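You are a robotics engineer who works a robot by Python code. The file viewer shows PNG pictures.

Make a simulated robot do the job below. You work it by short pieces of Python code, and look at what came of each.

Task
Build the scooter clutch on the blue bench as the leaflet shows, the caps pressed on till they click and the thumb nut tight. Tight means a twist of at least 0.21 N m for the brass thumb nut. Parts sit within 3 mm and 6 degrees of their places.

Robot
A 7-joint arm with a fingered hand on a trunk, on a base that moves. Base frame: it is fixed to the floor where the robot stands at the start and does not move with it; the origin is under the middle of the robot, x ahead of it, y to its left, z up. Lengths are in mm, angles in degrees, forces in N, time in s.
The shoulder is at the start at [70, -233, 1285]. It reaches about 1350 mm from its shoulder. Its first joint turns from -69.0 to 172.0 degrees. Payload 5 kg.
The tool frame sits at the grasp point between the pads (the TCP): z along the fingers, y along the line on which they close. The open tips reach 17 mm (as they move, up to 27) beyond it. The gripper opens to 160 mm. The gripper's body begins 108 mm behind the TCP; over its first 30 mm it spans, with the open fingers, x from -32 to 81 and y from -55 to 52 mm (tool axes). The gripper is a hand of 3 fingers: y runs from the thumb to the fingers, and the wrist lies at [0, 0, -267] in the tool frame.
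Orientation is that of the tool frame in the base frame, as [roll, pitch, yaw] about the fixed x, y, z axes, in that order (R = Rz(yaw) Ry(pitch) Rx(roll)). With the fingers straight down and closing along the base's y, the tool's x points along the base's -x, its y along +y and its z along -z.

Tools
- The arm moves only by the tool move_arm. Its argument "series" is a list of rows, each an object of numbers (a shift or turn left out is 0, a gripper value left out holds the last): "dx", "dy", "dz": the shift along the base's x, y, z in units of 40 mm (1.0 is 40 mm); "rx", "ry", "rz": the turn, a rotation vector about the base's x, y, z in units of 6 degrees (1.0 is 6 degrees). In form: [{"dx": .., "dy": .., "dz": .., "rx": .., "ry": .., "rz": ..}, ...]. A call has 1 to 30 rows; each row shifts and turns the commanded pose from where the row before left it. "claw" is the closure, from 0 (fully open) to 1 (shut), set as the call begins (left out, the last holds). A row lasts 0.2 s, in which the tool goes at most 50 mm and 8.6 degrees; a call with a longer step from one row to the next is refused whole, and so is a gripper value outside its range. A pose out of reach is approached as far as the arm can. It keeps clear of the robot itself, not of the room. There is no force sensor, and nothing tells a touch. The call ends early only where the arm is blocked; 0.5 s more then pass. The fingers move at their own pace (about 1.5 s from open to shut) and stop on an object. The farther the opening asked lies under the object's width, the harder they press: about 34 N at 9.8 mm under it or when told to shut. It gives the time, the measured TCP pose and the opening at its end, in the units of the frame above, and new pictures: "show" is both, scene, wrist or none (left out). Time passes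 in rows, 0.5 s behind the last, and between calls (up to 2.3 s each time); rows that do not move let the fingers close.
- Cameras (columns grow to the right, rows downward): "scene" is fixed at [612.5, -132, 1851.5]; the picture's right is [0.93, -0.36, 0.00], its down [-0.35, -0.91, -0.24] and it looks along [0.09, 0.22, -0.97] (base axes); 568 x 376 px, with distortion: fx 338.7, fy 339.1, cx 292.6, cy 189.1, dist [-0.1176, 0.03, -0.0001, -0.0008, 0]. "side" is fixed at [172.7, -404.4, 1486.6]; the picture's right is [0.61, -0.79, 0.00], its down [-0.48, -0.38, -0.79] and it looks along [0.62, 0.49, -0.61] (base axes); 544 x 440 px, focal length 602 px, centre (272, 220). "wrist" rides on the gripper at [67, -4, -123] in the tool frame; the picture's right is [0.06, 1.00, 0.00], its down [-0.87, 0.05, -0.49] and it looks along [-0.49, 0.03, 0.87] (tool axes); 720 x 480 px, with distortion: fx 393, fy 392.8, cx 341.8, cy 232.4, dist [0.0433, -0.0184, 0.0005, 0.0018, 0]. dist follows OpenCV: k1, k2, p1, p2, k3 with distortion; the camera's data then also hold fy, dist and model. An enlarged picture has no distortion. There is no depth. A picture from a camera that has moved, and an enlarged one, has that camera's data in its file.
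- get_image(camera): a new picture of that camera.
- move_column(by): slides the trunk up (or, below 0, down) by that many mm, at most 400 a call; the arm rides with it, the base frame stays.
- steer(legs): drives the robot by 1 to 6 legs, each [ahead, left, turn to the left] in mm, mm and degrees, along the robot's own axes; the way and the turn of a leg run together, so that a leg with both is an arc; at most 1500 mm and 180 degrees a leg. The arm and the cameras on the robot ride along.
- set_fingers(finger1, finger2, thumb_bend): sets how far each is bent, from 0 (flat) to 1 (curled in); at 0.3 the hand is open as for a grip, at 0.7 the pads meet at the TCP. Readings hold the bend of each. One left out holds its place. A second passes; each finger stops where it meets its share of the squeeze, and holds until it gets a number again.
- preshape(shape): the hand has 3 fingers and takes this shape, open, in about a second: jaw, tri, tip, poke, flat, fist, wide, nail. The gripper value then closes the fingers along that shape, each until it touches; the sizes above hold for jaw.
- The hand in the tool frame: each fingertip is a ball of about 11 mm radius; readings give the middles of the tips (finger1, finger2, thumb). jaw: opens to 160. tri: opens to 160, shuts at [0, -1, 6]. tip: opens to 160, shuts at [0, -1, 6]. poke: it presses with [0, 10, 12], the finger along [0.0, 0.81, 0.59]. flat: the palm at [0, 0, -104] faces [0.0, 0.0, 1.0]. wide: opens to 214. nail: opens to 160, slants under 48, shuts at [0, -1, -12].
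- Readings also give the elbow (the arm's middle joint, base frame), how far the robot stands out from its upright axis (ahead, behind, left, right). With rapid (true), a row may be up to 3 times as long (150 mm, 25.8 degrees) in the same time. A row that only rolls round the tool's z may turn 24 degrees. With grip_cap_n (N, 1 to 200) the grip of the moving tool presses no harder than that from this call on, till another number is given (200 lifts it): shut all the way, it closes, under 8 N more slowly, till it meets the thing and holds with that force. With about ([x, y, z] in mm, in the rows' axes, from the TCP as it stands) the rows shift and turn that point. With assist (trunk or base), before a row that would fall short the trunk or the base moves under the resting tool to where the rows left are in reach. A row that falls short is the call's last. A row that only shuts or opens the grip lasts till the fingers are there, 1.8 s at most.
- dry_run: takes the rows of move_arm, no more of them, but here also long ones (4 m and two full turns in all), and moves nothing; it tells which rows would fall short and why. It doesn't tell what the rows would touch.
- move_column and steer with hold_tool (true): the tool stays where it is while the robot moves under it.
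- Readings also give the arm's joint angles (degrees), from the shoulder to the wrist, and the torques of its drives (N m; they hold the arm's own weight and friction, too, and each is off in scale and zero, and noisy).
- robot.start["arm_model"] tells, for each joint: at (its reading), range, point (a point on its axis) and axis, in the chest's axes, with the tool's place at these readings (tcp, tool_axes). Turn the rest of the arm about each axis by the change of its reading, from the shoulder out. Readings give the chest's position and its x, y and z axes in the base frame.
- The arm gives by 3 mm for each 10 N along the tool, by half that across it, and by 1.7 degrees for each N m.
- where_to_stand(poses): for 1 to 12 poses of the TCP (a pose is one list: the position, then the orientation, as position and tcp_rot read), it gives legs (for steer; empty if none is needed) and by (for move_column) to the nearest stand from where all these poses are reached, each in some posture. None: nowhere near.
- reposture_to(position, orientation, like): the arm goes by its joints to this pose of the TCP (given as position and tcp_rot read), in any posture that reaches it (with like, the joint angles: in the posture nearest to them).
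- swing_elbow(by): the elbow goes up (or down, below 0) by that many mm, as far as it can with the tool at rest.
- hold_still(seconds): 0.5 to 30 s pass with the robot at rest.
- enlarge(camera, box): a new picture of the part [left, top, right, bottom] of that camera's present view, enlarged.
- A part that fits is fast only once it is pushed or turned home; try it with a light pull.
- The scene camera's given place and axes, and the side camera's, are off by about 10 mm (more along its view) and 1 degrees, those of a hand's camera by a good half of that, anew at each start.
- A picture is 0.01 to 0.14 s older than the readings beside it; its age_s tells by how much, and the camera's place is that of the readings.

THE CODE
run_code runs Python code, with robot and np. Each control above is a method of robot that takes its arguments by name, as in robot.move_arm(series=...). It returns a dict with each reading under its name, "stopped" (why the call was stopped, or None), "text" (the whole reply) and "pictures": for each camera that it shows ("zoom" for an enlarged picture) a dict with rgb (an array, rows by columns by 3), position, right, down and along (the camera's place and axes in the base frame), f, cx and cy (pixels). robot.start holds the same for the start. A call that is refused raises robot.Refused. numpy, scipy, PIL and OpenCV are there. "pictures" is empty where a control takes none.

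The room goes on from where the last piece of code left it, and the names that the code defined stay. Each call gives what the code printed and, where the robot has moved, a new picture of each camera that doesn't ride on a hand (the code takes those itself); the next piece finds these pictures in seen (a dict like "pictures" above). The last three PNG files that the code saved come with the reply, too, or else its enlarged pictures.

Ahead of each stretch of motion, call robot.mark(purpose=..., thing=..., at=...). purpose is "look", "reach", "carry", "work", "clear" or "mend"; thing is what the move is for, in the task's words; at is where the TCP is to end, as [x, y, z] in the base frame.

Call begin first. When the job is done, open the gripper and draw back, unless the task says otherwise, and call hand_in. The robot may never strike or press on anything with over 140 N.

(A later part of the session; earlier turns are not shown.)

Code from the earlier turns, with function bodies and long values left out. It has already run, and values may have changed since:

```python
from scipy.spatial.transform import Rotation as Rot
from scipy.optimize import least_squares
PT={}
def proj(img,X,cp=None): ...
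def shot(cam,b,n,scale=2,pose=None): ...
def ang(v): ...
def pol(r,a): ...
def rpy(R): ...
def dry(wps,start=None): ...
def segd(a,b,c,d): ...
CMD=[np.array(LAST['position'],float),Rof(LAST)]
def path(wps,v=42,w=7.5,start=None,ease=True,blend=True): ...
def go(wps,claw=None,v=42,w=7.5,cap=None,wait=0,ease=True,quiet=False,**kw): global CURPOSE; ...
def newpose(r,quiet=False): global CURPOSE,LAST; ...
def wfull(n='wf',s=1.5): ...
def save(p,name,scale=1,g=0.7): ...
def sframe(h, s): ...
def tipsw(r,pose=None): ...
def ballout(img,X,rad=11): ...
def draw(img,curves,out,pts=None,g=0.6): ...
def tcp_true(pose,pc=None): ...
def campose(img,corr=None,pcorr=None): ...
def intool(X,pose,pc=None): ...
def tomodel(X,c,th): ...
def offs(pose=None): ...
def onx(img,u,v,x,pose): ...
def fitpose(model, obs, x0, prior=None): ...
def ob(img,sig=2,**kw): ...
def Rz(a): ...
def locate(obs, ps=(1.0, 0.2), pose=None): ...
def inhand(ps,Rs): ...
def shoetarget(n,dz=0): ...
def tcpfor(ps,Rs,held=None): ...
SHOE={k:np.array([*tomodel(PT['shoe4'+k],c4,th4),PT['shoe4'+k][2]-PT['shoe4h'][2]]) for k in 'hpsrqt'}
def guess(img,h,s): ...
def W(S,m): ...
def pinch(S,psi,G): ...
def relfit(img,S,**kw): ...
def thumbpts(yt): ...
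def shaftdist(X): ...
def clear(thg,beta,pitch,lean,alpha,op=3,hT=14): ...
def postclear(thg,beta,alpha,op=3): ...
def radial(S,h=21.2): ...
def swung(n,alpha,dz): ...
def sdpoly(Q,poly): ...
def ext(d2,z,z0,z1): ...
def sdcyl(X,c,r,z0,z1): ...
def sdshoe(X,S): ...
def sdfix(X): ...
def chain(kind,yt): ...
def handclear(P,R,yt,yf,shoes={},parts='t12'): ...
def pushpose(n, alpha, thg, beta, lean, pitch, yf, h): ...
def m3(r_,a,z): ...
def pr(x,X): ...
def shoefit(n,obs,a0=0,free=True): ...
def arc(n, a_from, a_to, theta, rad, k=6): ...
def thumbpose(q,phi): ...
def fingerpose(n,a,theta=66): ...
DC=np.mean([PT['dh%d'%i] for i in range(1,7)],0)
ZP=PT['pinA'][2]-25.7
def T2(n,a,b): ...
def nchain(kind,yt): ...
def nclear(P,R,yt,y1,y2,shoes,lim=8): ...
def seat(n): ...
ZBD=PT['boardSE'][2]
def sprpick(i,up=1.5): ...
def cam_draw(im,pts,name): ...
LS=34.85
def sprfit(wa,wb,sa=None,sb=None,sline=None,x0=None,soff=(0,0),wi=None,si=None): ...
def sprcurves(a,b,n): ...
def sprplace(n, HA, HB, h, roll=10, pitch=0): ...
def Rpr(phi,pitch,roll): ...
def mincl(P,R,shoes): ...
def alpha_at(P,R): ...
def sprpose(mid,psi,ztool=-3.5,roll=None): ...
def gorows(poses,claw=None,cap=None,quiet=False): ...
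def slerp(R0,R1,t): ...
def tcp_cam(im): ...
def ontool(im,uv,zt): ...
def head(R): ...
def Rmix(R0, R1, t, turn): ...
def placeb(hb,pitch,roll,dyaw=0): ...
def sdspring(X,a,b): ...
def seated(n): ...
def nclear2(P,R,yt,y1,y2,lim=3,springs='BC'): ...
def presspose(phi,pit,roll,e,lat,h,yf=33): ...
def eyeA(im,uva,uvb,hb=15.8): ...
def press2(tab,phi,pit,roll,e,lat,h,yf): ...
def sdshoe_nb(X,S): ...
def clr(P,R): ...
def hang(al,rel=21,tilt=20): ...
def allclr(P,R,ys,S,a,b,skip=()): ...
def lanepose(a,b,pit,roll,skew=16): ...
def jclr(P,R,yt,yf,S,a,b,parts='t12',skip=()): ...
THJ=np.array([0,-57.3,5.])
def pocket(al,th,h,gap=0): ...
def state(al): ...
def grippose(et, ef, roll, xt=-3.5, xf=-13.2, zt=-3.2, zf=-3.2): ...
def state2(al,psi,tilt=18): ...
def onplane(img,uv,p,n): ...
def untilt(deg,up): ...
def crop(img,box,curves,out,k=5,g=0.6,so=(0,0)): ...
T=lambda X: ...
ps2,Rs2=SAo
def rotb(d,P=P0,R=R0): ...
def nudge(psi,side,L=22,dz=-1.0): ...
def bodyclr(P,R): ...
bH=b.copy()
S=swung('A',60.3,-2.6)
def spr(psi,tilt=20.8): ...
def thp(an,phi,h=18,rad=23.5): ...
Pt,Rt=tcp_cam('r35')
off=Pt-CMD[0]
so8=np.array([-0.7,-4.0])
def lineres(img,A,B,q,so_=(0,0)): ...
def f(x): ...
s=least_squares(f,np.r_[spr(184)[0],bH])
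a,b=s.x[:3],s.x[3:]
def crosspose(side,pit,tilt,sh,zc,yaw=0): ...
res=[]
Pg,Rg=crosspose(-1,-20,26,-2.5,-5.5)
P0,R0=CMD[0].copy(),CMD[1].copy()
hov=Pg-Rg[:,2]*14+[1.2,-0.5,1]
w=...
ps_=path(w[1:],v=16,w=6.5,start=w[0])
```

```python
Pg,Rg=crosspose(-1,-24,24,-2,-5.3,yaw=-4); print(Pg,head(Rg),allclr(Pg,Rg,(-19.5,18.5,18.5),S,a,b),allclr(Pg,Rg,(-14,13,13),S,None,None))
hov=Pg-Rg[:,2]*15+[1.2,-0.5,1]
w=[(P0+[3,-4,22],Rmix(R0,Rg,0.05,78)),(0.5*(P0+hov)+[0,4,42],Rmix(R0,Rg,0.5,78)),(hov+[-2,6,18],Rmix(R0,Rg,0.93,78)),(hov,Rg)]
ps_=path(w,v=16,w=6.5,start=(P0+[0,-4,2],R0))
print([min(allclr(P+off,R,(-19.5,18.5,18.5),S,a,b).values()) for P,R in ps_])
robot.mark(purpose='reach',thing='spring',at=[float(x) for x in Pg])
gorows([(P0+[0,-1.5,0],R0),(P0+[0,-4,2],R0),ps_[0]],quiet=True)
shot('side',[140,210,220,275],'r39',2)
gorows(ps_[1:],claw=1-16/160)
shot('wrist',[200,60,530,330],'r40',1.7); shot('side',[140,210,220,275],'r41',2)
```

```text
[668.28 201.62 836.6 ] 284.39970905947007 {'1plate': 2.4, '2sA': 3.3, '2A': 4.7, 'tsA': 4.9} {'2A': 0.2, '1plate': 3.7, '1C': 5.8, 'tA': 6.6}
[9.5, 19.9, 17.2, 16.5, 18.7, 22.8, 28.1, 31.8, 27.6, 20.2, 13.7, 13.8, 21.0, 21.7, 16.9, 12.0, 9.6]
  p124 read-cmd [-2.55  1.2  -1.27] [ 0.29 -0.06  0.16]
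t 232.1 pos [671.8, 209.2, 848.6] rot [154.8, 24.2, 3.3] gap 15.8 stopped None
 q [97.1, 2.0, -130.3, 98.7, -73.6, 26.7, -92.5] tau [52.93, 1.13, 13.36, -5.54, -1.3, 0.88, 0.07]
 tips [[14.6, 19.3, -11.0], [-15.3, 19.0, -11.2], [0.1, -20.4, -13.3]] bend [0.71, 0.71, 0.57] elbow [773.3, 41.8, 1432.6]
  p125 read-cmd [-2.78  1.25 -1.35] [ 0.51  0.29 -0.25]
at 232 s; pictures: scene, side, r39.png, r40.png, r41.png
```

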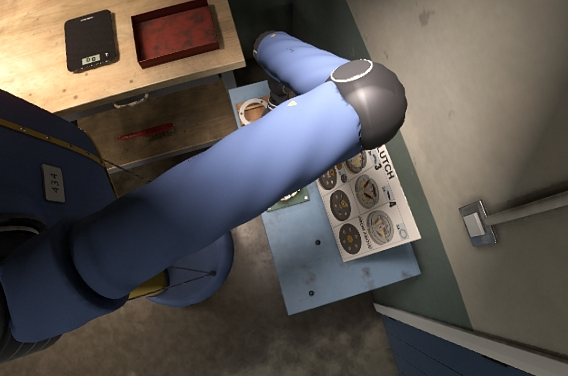

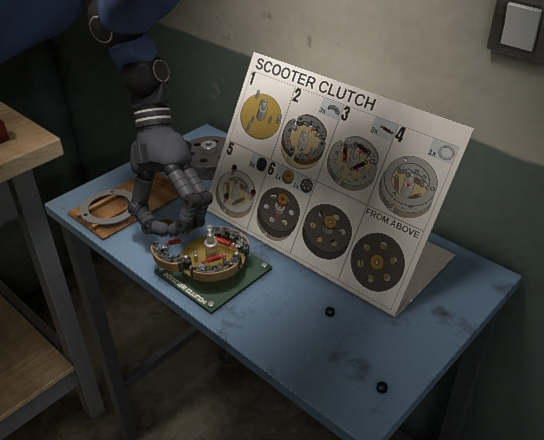

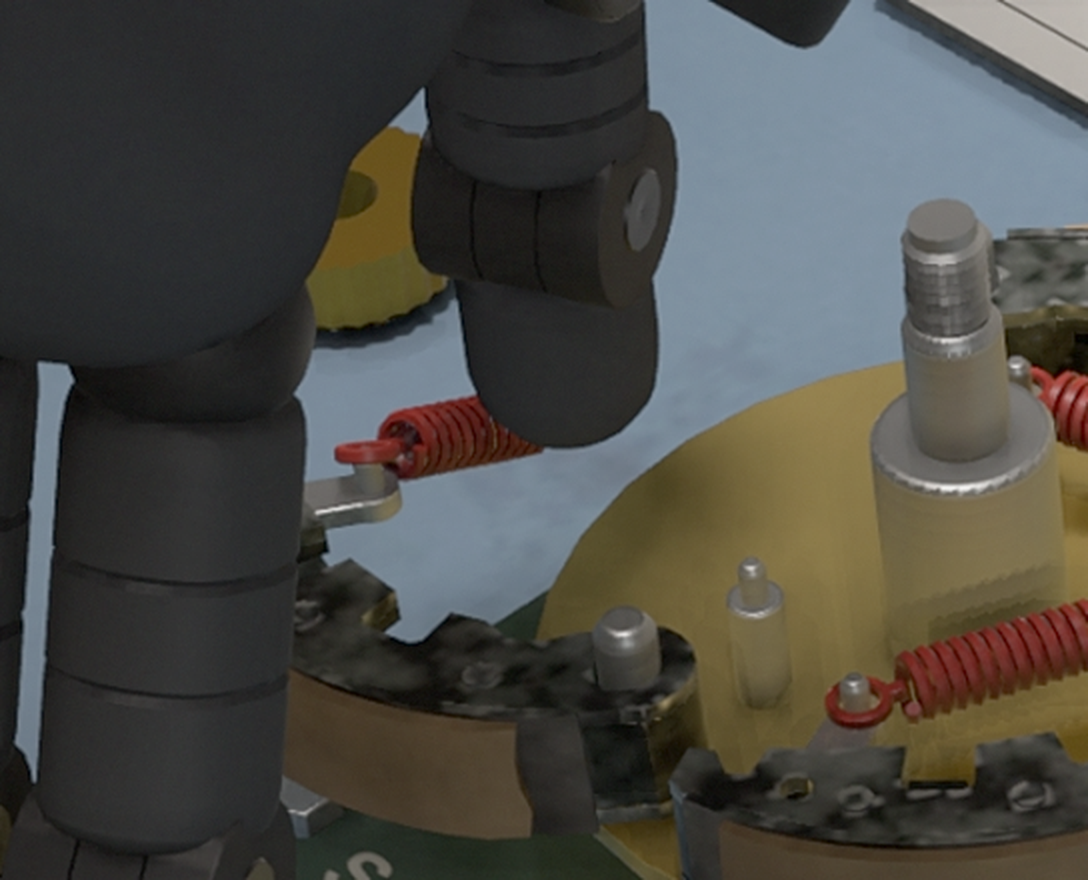

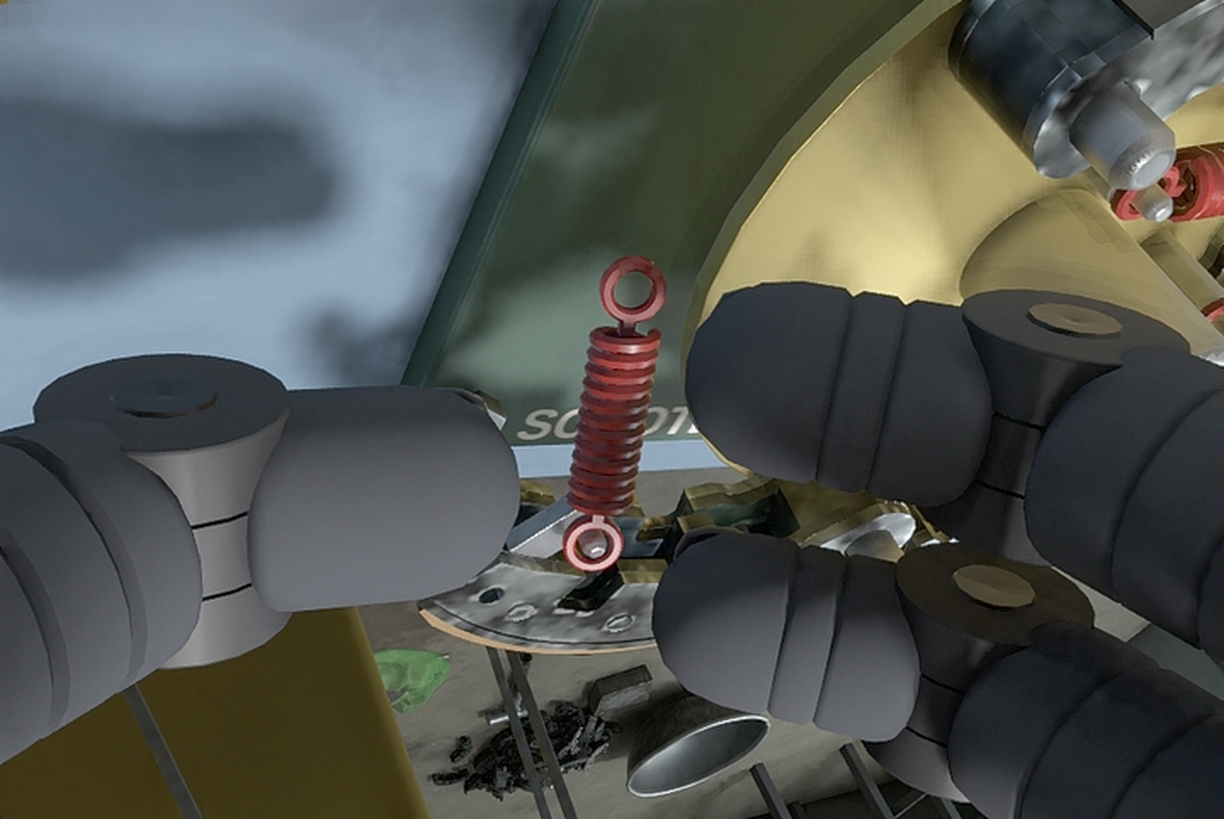

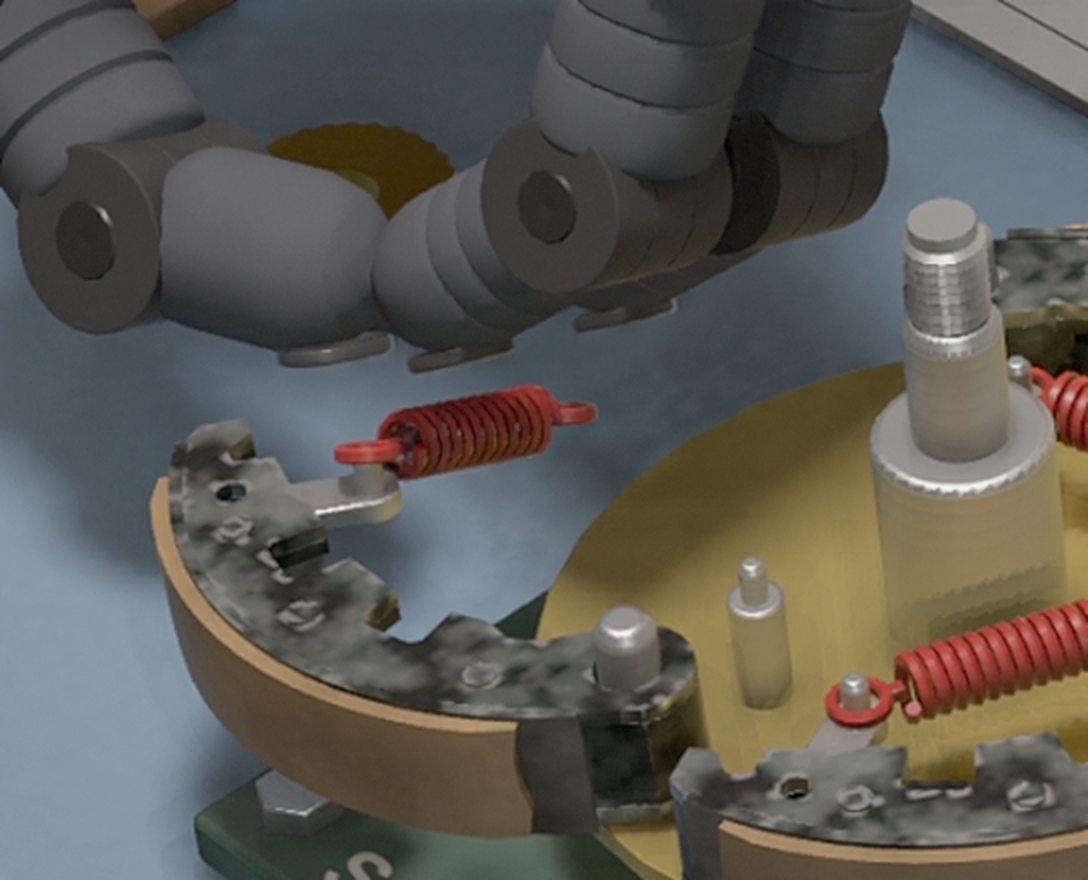

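```python
PT['sA']=ps2+Rs2@SHOE['s']; PT['rA']=ps2+Rs2@SHOE['r']
locate(ob('r40',2,pinC=(1149,167),postC=(1160,210))+ob('r40',4,sA=(491,595),rA=(621,623)),ps=(1.5,0.2))
Pt,Rt=tcp_cam('r40'); off=Pt-CMD[0]; print('off',off,Rot.from_matrix(Rt@CMD[1].T).as_rotvec(degrees=True))
def f(x):
    a_,b_=x[:3],x[3:]
    return np.r_[(np.linalg.norm(a_-b_)-LS)/.2,(proj('r40',b_)-[592,544])/2,(proj('r40',a_)-[633,289])/2,(proj('r41',b_)+so8-[364,452])/2,(proj('r41',a_)+so8-[572,412])/2]
s=least_squares(f,np.r_[a,b]); a,b=s.x[:3],s.x[3:]; print(s.fun)
print(a-[0,0,ZP],b-[0,0,ZP],ang(b-a)%360,np.degrees(np.arcsin((b-a)[2]/LS)))
print('in tool',Rt.T@(a-Pt),Rt.T@(b-Pt))
for tilt,yaw,sh in ((24,-2,-2),(27,-2,-2),(27,0,-2),(27,-2,-1)):
    Pg,Rg=crosspose(-1,-23,tilt,sh,-5.5,yaw=yaw); print(tilt,yaw,sh,Rg.T@(a-Pg),Rg.T@(b-Pg),allclr(Pg,Rg,(-20.4,19.3,19),S,a,b),allclr(Pg,Rg,(-14,13,13),S,None,None))
```

```text
locate [ 0.99 -0.32  0.3  -0.1  -0.16 -0.09] res [-0.01 -0.05  0.54  0.63 -0.36 -0.68 -0.85 -0.91]
true-cmd (array([-1.79,  0.93, -1.04]), array([ 0.41,  0.13, -0.34]))
off [-2.46  0.9  -0.49] [ 0.41  0.13 -0.34]
[ 0.72 -0.24 -0.73  1.62 -0.4   0.38 -0.37 -2.2   0.32]
[684.71 200.42   2.03] [652.96 201.39  16.71] 178.25750387985923 24.915037370100237
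in tool [16.51  5.11 10.5 ] [-18.38   2.88   8.88]
24 -2 -2 [15.48 -0.58 -5.51] [-19.49   0.73  -5.49] {'1plate': 0.4, '2sA': 4.6, 'tsA': 5.7, '1sA': 6.4} {'1plate': 1.2, '2A': 1.6, 'tA': 9.6, '1C': 10.9}
27 -2 -2 [15.47 -0.27 -6.26] [-19.48   0.33  -4.55] {'1plate': -0.6, '2sA': 5.1, 'tsA': 5.7, '1sA': 6.2} {'1plate': 0.4, '2A': 2.4, '1pin': 8.8, 'tA': 9.5}
27 0 -2 [15.48  0.23 -6.05] [-19.49  -0.29  -4.81] {'1plate': -0.8, '2sA': 5.5, 'tsA': 5.7, '1sA': 5.9} {'1plate': 0.3, '2A': 2.8, '1pin': 7.5, '1C': 8.0}
27 -2 -1 [16.47 -0.28 -6.31] [-18.48   0.32  -4.6 ] {'1plate': -0.2, '2sA': 5.2, 'tsA': 5.7, '1sA': 5.9} {'1plate': 0.8, '2A': 2.1, 'tA': 8.7, '1pin': 9.8}
at 232 s; pictures: none, as the robot has not moved
```

```python
Pg,Rg=crosspose(-1,-23,23.5,-1.5,-5.3,yaw=-1); print(allclr(Pg,Rg,(-20.4,19.3,19),S,a,b))
dR=Rt@CMD[1].T; Rc=dR.T@Rg; offm=np.array([-1.9,0.7,-0.7])
w=[(Pg-offm-Rg[:,2]*6,Rc),(Pg-offm,Rc)]
for P,R in path(w,v=4.5,w=2.5): print(allclr(P+off,R,(-20.4,19.3,19),S,a,b))
go(w,v=4.5,w=2.5)
shot('wrist',[200,60,530,330],'r42',1.7); shot('side',[140,210,220,275],'r43',2)
```

```text
{'1plate': 0.8, '2sA': 4.9, 'tsA': 5.8, '1sA': 6.3}
{'2sA': 8.1, '1sA': 8.2, '1pin': 9.4, '2A': 10.6}
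{'2sA': 7.2, '1sA': 7.4, '1pin': 9.2, '2A': 9.3}
{'2sA': 6.9, '1sA': 7.3, '2A': 8.6, '1plate': 9.0}
{'1plate': 6.5, '2sA': 7.2, '1sA': 8.0, '2A': 8.5}
{'1plate': 3.7, '2sA': 5.9, '1sA': 7.1, 'tsA': 7.2}
{'1plate': 1.9, '2sA': 5.0, 'tsA': 6.3, '1sA': 6.3}
{'1plate': 1.2, '2sA': 4.7, 'tsA': 6.0, '1sA': 6.0}
t 234.0 pos [667.8, 198.7, 838.0] rot [156.1, 23.8, -2.4] gap 15.8 stopped None
 q [95.8, 5.7, -129.3, 99.5, -71.9, 25.9, -88.0] tau [52.24, 0.38, 13.57, -5.06, -1.13, 0.95, -0.01]
 tips [[14.6, 19.3, -11.0], [-15.3, 19.0, -11.2], [0.1, -20.4, -13.3]] bend [0.71, 0.71, 0.57] elbow [779.2, 7.5, 1419.3]
  p126 read-cmd [-2.26  0.54 -1.  ] [-0.    0.45  0.28]
at 234 s; pictures: scene, side, r42.png, r43.png
```

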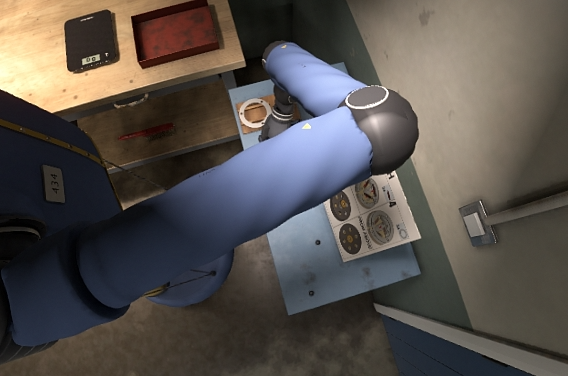

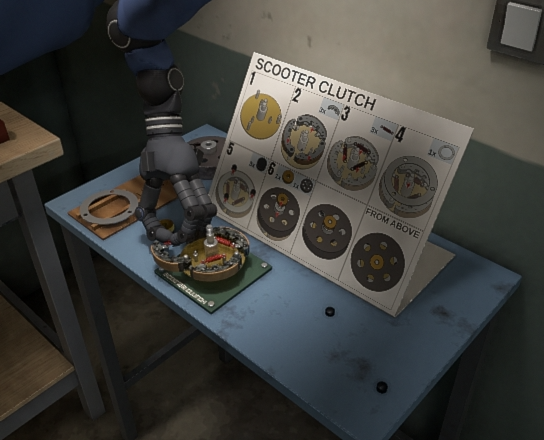

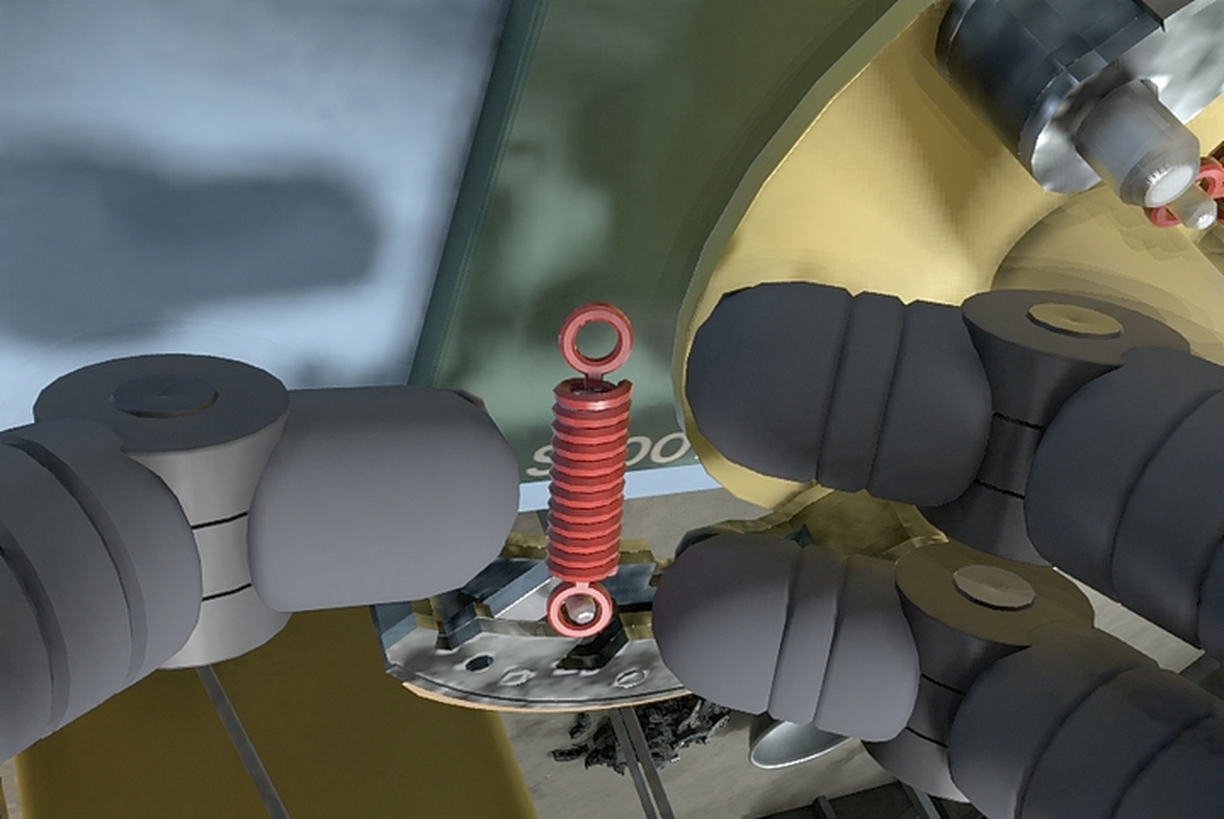

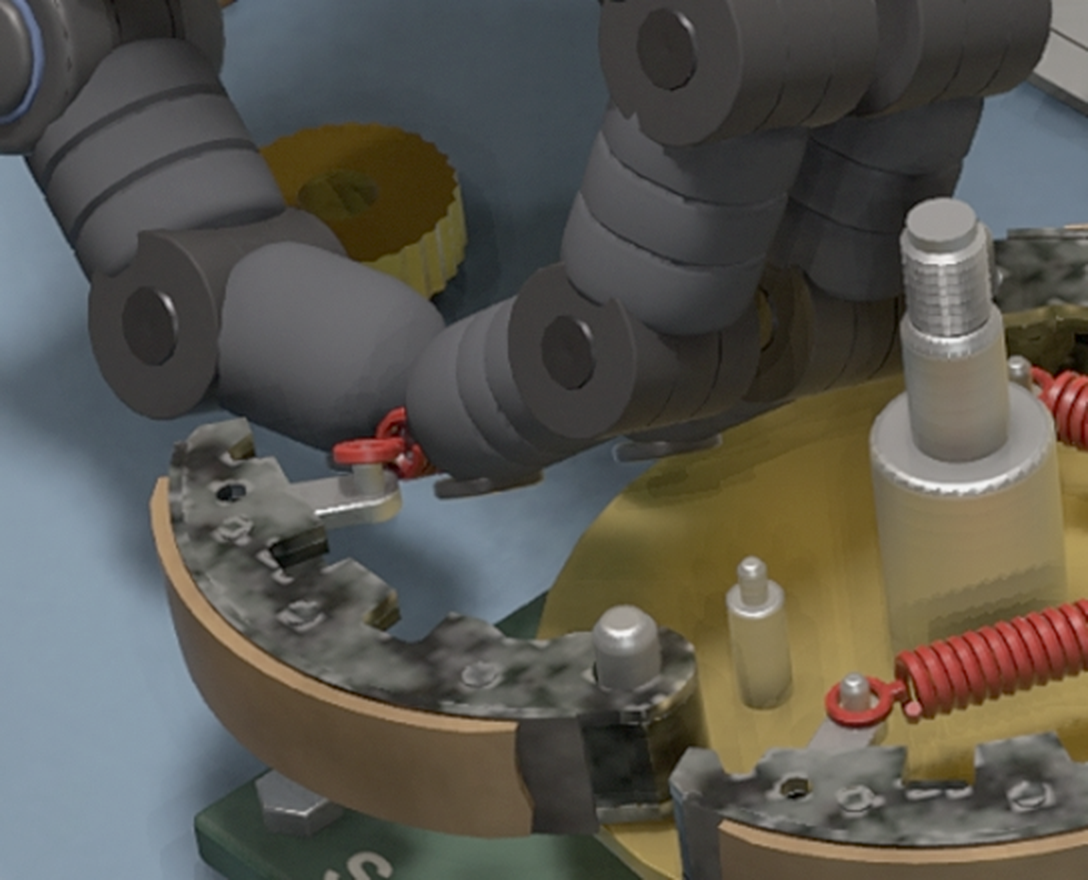

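```python
locate(ob('r42',2,pinC=(1173,186),postC=(1205,217))+ob('r42',4,sA=(480,662),rA=(630,679)),ps=(1.5,0.2))
Pt,Rt=tcp_cam('r42'); off=Pt-CMD[0]; print('off',off)
def f(x):
    a_,b_=x[:3],x[3:]
    return np.r_[(np.linalg.norm(a_-b_)-LS)/.2,(proj('r42',b_)-[581,609])/2,(proj('r42',a_)-[596,340])/2,(proj('r41',b_)+so8-[364,452])/2,(proj('r41',a_)+so8-[572,412])/2]
s=least_squares(f,np.r_[a,b]); a,b=s.x[:3],s.x[3:]; print(s.fun)
print('in tool',Rt.T@(a-Pt),Rt.T@(b-Pt)); print(allclr(Pt,Rt,(-20.4,19.3,19),S,a,b))
for z in (-3,-5,-7): print(z,ontool('r42',(596,340),z),ontool('r42',(581,609),z),np.linalg.norm(ontool('r42',(596,340),z)-ontool('r42',(581,609),z)))
```

```text
locate [-0.35 -0.44 -0.08 -0.11 -0.05 -0.04] res [-0.48 -0.82  0.66  1.6  -0.25 -0.16  0.13 -0.9 ]
true-cmd (array([-2.61,  0.11, -1.08]), array([-0.12,  0.4 ,  0.24]))
off [-1.85  0.8  -1.37]
[ 0.77 -0.52 -0.46  1.8  -0.77  0.74 -0.33 -2.78  0.03]
in tool [15.82 -0.25 -5.65] [-19.17   0.7   -6.  ]
{'1plate': 0.2, '2sA': 4.5, 'tsA': 5.8, '1sA': 6.0}
-3 [14.62 -0.41 -3.  ] [-21.27   1.12  -3.  ] 35.92118933385852
-5 [15.37 -0.57 -5.  ] [-19.95   0.94  -5.  ] 35.35326539182123
-7 [16.12 -0.73 -7.  ] [-18.63   0.75  -7.  ] 34.78534144978395
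at 234 s; pictures: none, as the robot has not moved
```

```python
go([],claw=1,cap=4,wait=9)
shot('wrist',[280,150,440,320],'r44',1.7); shot('side',[140,210,220,275],'r45',2)
```

```text
t 236.5 pos [668.0, 200.1, 837.2] rot [156.2, 23.8, -2.4] gap 1.4 stopped None
 q [95.8, 5.7, -129.3, 99.5, -71.9, 26.0, -88.0] tau [50.46, -0.21, 12.94, -5.6, -0.69, 0.86, 0.04]
 tips [[14.3, 9.7, -11.2], [-15.0, 11.7, -11.2], [0.0, -14.1, -13.1]] bend [0.74, 0.74, 0.6] elbow [780.6, 5.6, 1419.1]
  p127 read-cmd [-2.06  1.94 -1.8 ] [0.09 0.45 0.24]
at 237 s; pictures: scene, side, r44.png, r45.png
```

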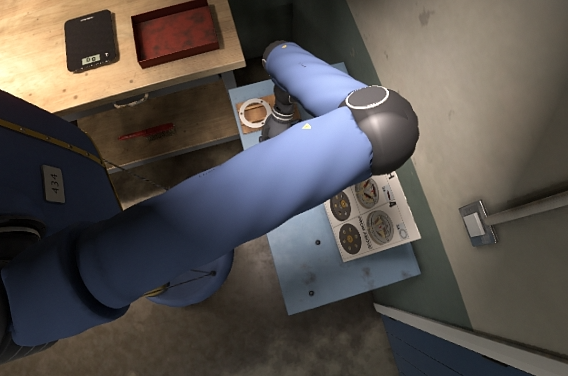

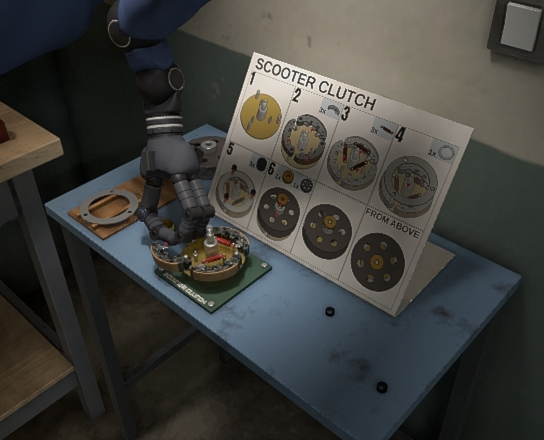

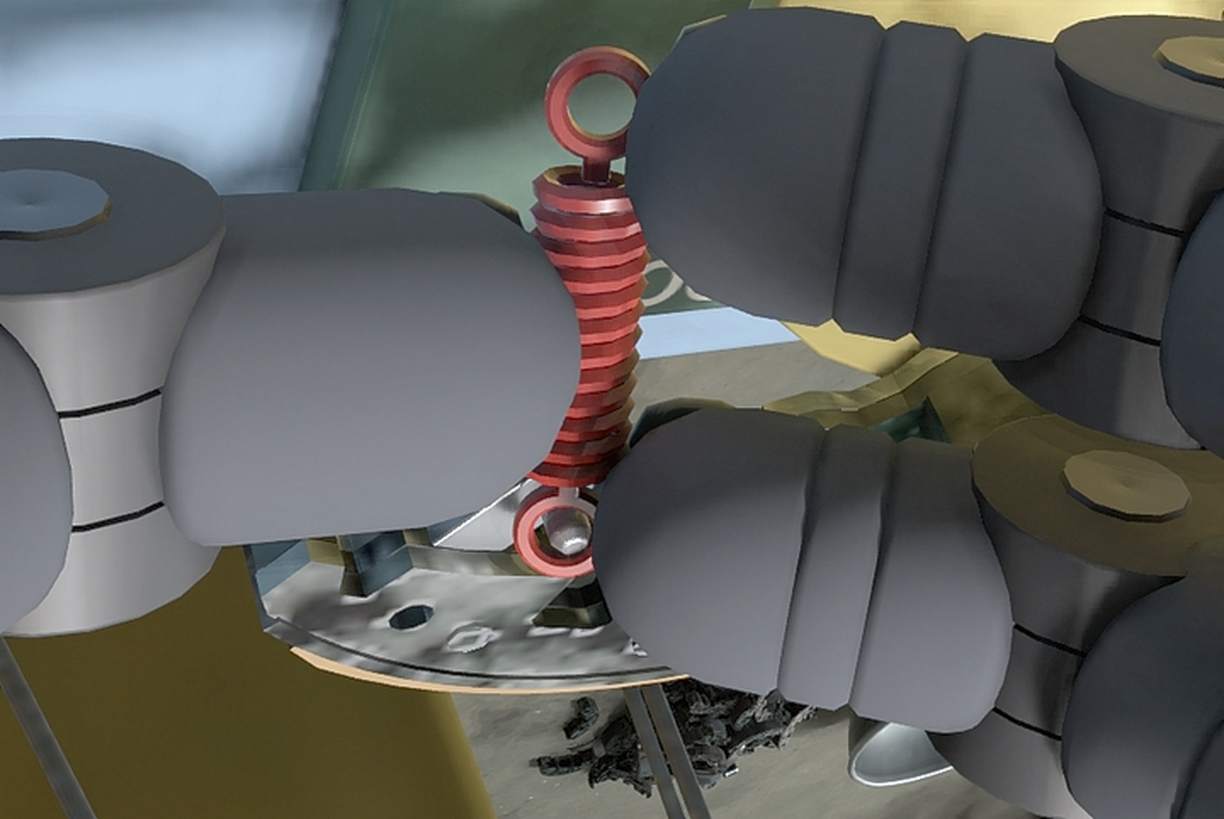

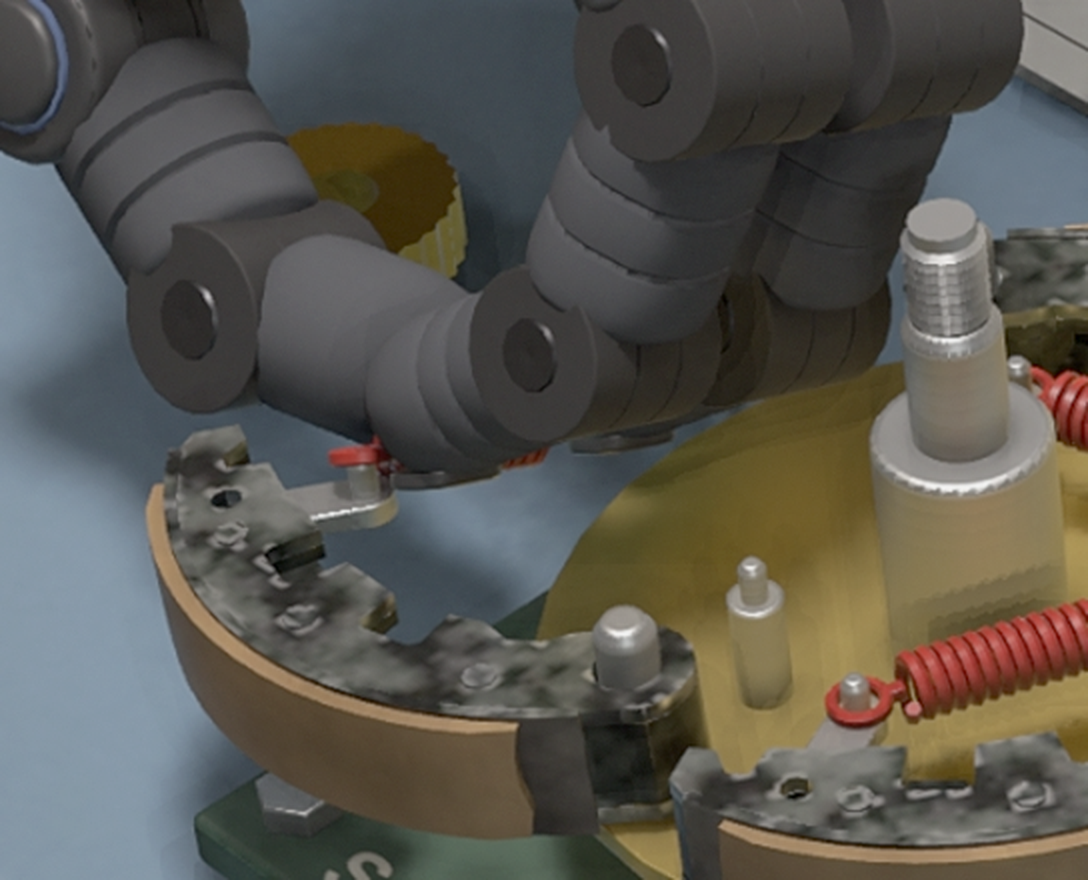

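```python
P0,R0=CMD[0].copy(),CMD[1].copy()
robot.mark(purpose='carry',thing='spring',at=[816,385,812])
gorows([(P0+[0,0,z],R0) for z in (1.5,4,8,13)])
shot('wrist',[280,150,440,320],'r46',1.7); shot('side',[140,210,220,275],'r47',2)
```

```text
t 237.8 pos [668.7, 199.2, 851.0] rot [156.2, 23.8, -2.4] gap 0.8 stopped None
 q [96.7, 6.0, -128.7, 100.4, -72.3, 26.4, -87.7] tau [51.19, -0.27, 13.44, -5.47, -1.28, 1.04, -0.08]
 tips [[14.3, 9.7, -11.2], [-13.7, 10.0, -12.3], [0.0, -14.1, -13.1]] bend [0.74, 0.74, 0.6] elbow [776.9, 1.4, 1429.1]
  p128 read-cmd [-1.36  1.04 -1.  ] [0.09 0.45 0.24]
at 238 s; pictures: scene, side, r46.png, r47.png
```

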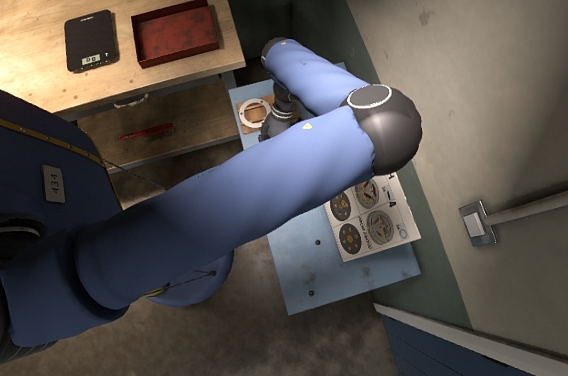

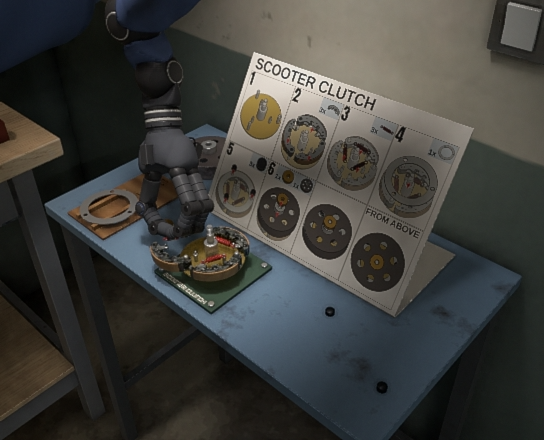

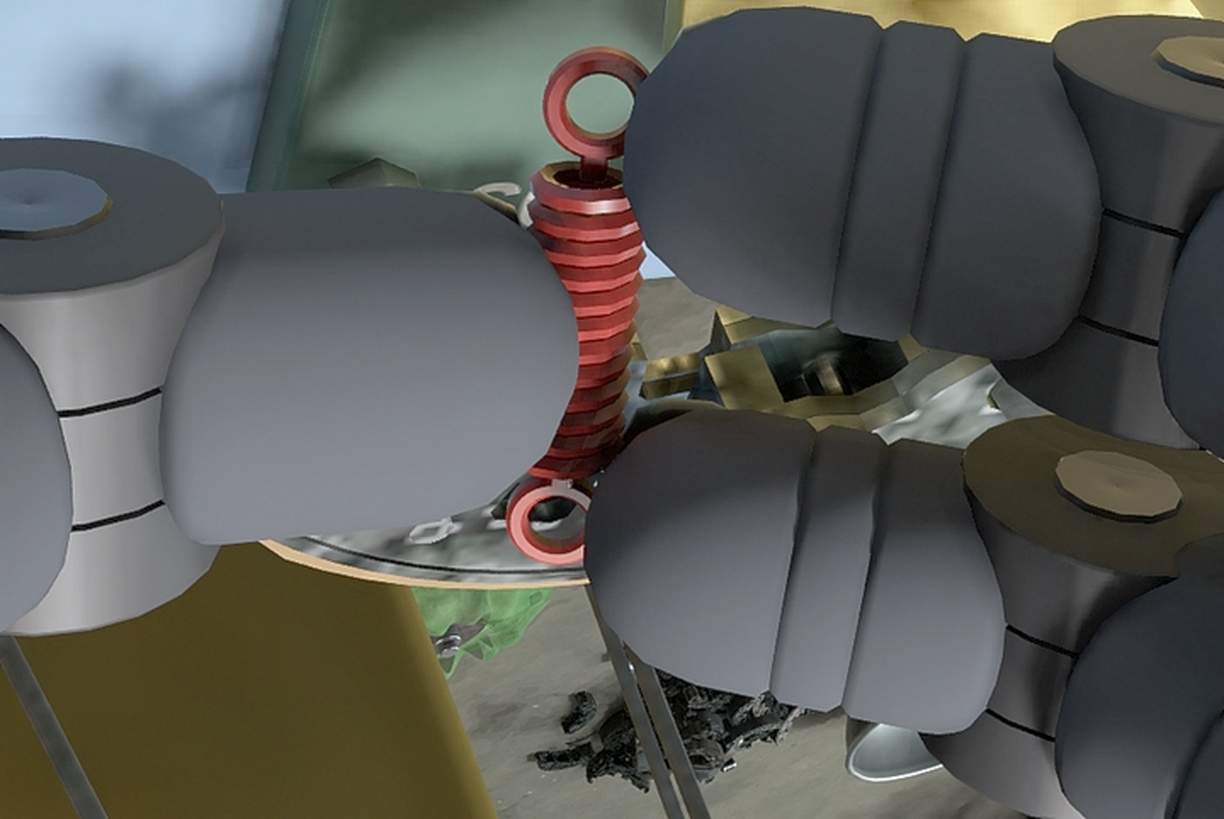

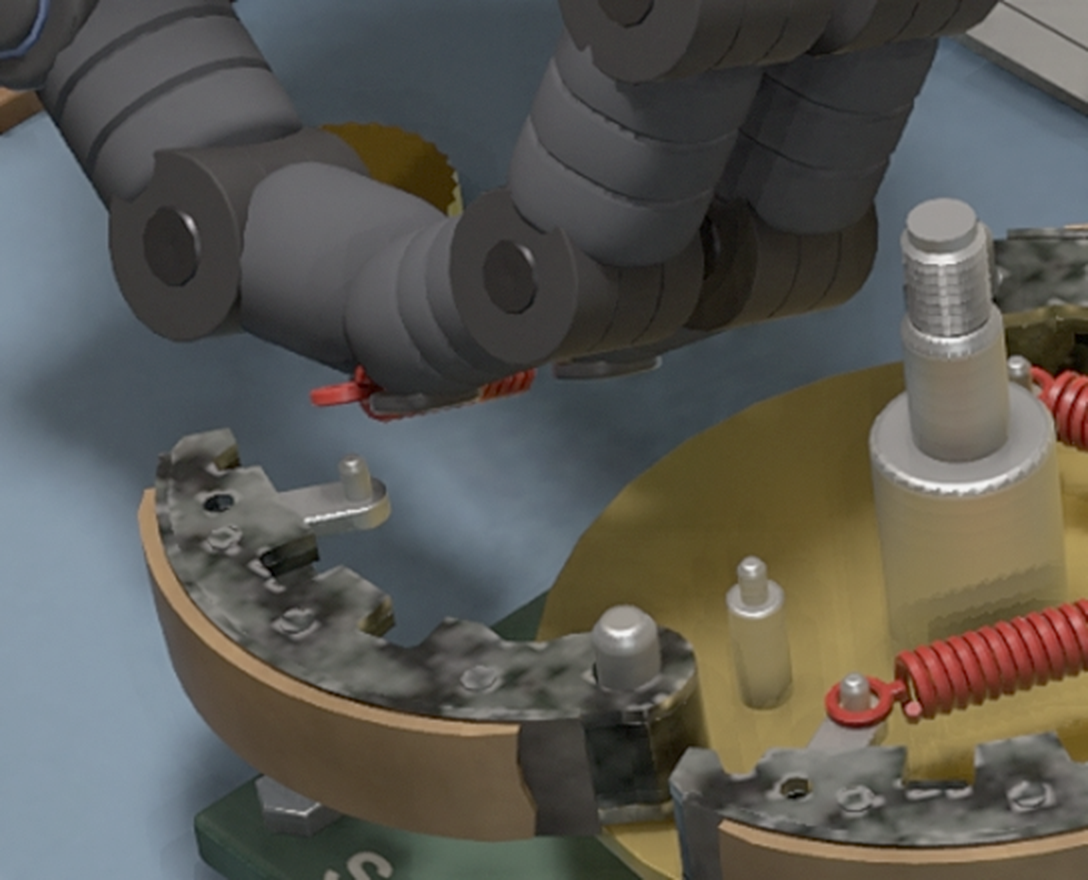

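```python
shot('wrist',[200,60,530,330],'r48',1.7)
shot('wrist',[330,155,390,195],'r49',1.7)
shot('side',[95,160,195,235],'r50',2)
print([ (k,PT[k]) for k in PT if k.startswith('spr')], ZBD)
```

```text
[('spr1a', array([765.49, 407.34, 811.67])), ('spr1b', array([762.49, 372.67, 811.71])), ('spr2a', array([791.51, 405.07, 811.67])), ('spr2b', array([788.42, 370.4 , 811.67])), ('spr3a', array([817.56, 402.87, 811.6 ])), ('spr3b', array([814.44, 368.15, 811.71]))] 806.0725378570189
at 238 s; pictures: r48.png, r49.png, r50.png
```

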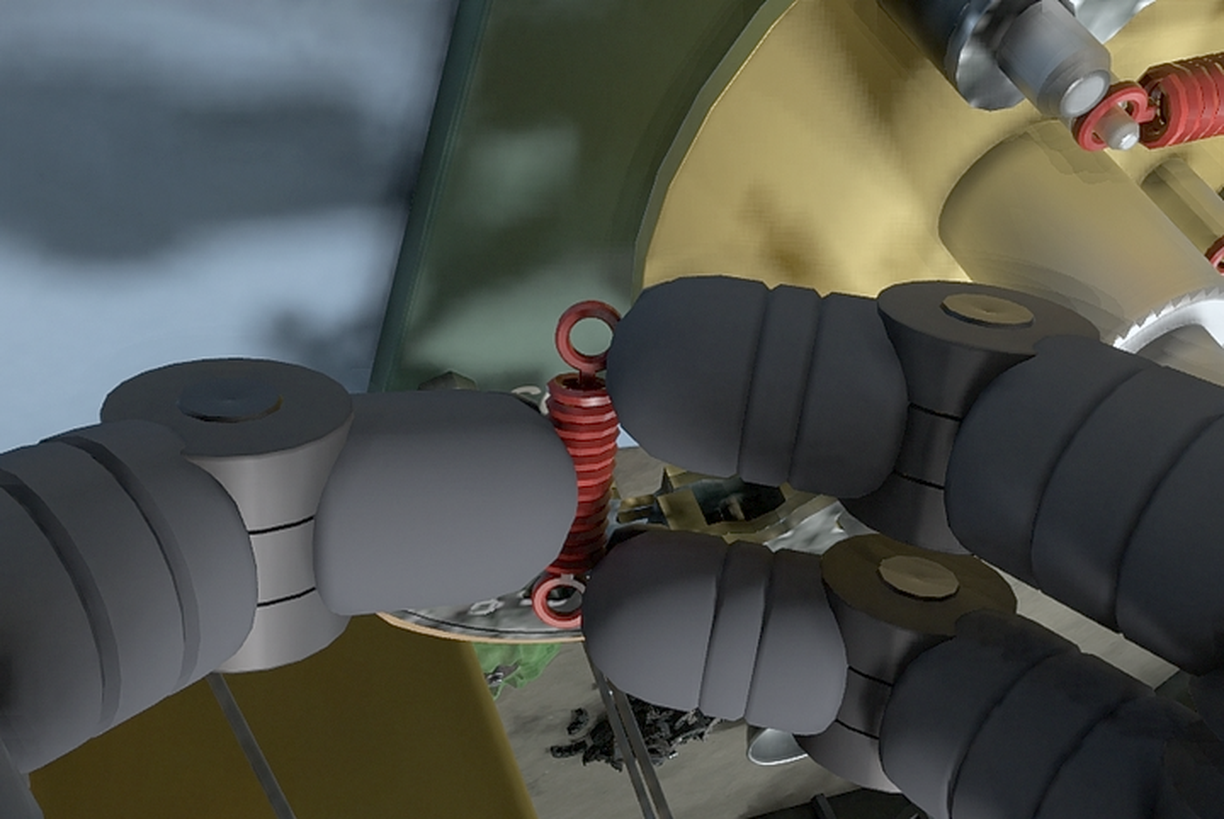

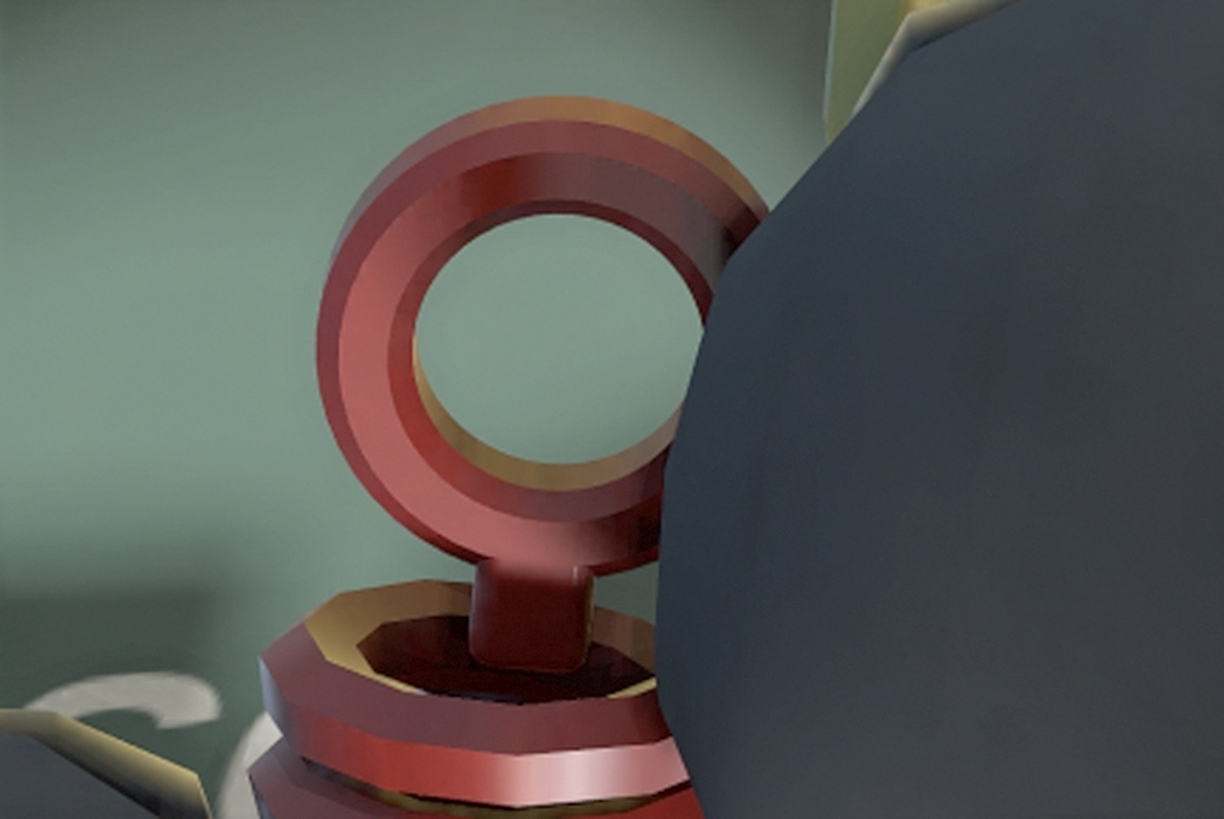

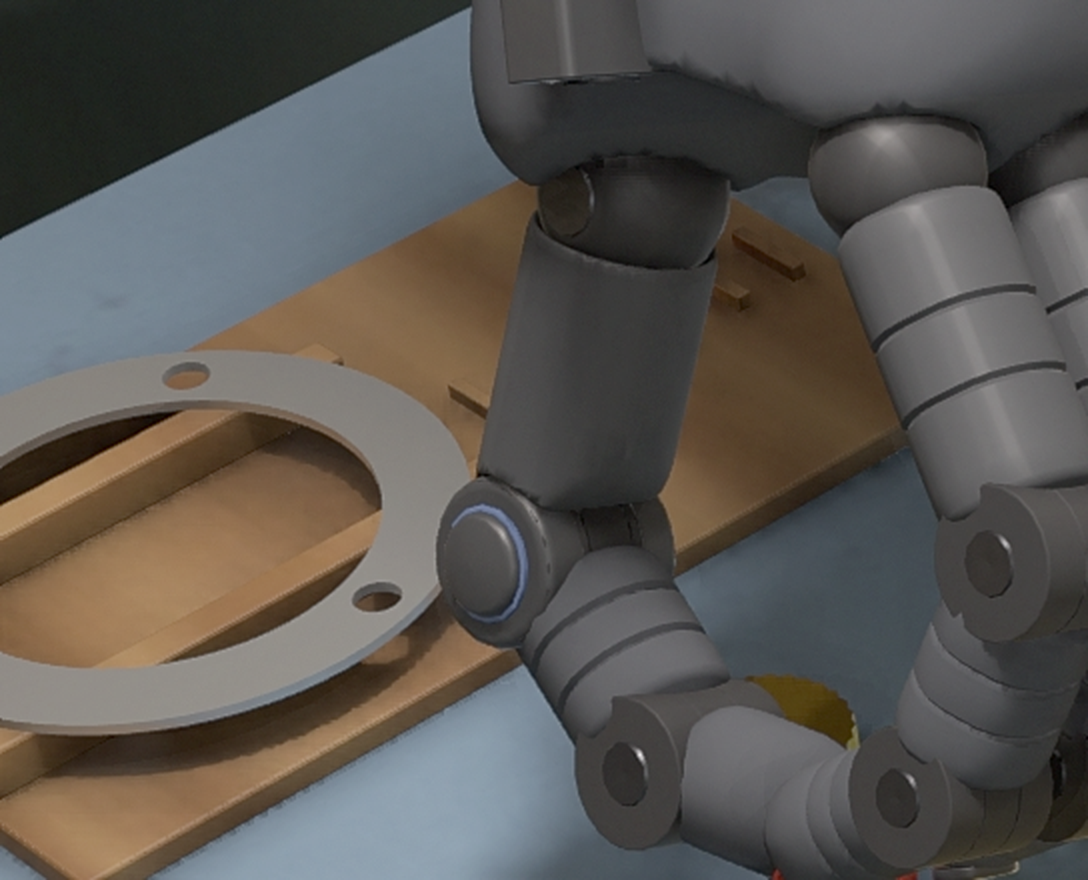

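```python
locate(ob('r48',2,pinC=(1086,94),postC=(1127,137)),ps=(1.2,0.1))
Pt,Rt=tcp_cam('r48'); off=Pt-CMD[0]; print('off',off)
def f(x):
    a_,b_=x[:3],x[3:]
    return np.r_[(np.linalg.norm(a_-b_)-LS)/.2,(proj('r46',b_)-[553,522])/3,(proj('r46',a_)-[597,102])/3,(proj('r47',b_)+so8-[340,396])/3,(Rt.T@(a_-Pt))[2]+5.7]
s=least_squares(f,np.r_[a,b]+[0,0,13]*2); a2,b2=s.x[:3],s.x[3:]; print(s.fun)
HA,HB=Rt.T@(a2-Pt),Rt.T@(b2-Pt); print(HA,HB)
def holdpose(HA,HB,mid,psi,roll=0):
    # tool pose that lays the held spring level, a->b along psi
    u=np.array([*pol(1,psi),0]); d=(HB-HA)/np.linalg.norm(HB-HA); zt=np.array([0,0,1.]); zt=zt-d*(zt@d); zt/=np.linalg.norm(zt)
    T=np.c_[d,np.cross(zt,d),zt]; dn=np.array([0,0,-1.])
    R=Rot.from_rotvec(u*np.radians(roll)).as_matrix()@np.c_[u,np.cross(dn,u),dn]@T.T
    return mid-R@((HA+HB)/2),R
m3=(PT['spr3a']+PT['spr3b'])/2
Pd,Rd=holdpose(HA,HB,m3,85); print(Pd,head(Rd),rpy(Rd))
for k,y in zip('t12',(-14.1,9.7,10)):
    C,Rr_=nchain(k,y); X=Pd+C@Rd.T; print(k,'low',(X[:,2]-Rr_).min()-ZBD,'drum',(sdcyl(X,DC,61.5,800,834)-Rr_).min())
print(bodyclr(Pd,Rd))
P0,R0=CMD[0].copy(),CMD[1].copy(); turn=(head(Rd)-head(R0)+180)%360-180; print(turn)
w=[(P0+[8,25,25],Rmix(R0,Rd,0.15,turn)),(np.array([750,325,880.]),Rmix(R0,Rd,0.6,turn)),(Pd+[-8,-6,30],Rmix(R0,Rd,0.97,turn)),(Pd+[0,0,12],Rd)]
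for P,R in path(w,v=30,w=7.5): print(P,bodyclr(P,R))
dry(w)
```

```text
locate [-0.2   0.91 -0.21 -0.02  0.01  0.01] res [-0.98 -0.87  0.99  1.07]
true-cmd (array([-1.56,  1.95, -1.21]), array([0.07, 0.46, 0.24]))
off [-1.93  0.83 -1.08]
[ 0.91  0.36 -1.46 -0.07  1.   -0.58 -1.19  1.81]
[15.17 -1.27 -3.89] [-19.85  -1.37  -3.01]
[814.5  383.38 808.14] 175.16763213087788 [-180.      1.44  -94.83]
t low 2.2176166481940527 drum -0.3017273358358157
1 low 1.8388039977904782 drum 55.03002951409927
2 low 2.5947551852023025 drum 57.85251897868639
{'shaft': 190, 'leaf': 31}
-102.11312238508881
[671.95 204.07 857.92] {'shaft': 83, 'leaf': 57}
[675.74 215.9  869.75] {'shaft': 94, 'leaf': 60}
[682.46 229.38 877.19] {'shaft': 105, 'leaf': 61}
[693.83 245.48 877.66] {'shaft': 116, 'leaf': 56}
[705.2  261.59 878.13] {'shaft': 127, 'leaf': 53}
[716.58 277.69 878.61] {'shaft': 139, 'leaf': 51}
[727.95 293.79 879.08] {'shaft': 150, 'leaf': 51}
[739.33 309.89 879.56] {'shaft': 161, 'leaf': 51}
[750.67 325.62 879.5 ] {'shaft': 172, 'leaf': 52}
[761.52 335.68 871.46] {'shaft': 175, 'leaf': 51}
[772.38 345.75 863.42] {'shaft': 176, 'leaf': 50}
[783.23 355.81 855.38] {'shaft': 179, 'leaf': 45}
[794.09 365.87 847.34] {'shaft': 182, 'leaf': 37}
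[804.94 375.93 839.29] {'shaft': 188, 'leaf': 48}
[811.67 381.25 826.51] {'shaft': 191, 'leaf': 41}
[814.5  383.38 820.14] {'shaft': 192, 'leaf': 37}
every row is in reach
fingertips at the last pose, as now bent (base frame): [[802.0, 370.0, 829.0], [805.0, 400.0, 831.0], [827.0, 383.0, 832.0]]
at 238 s; pictures: scene, side
```

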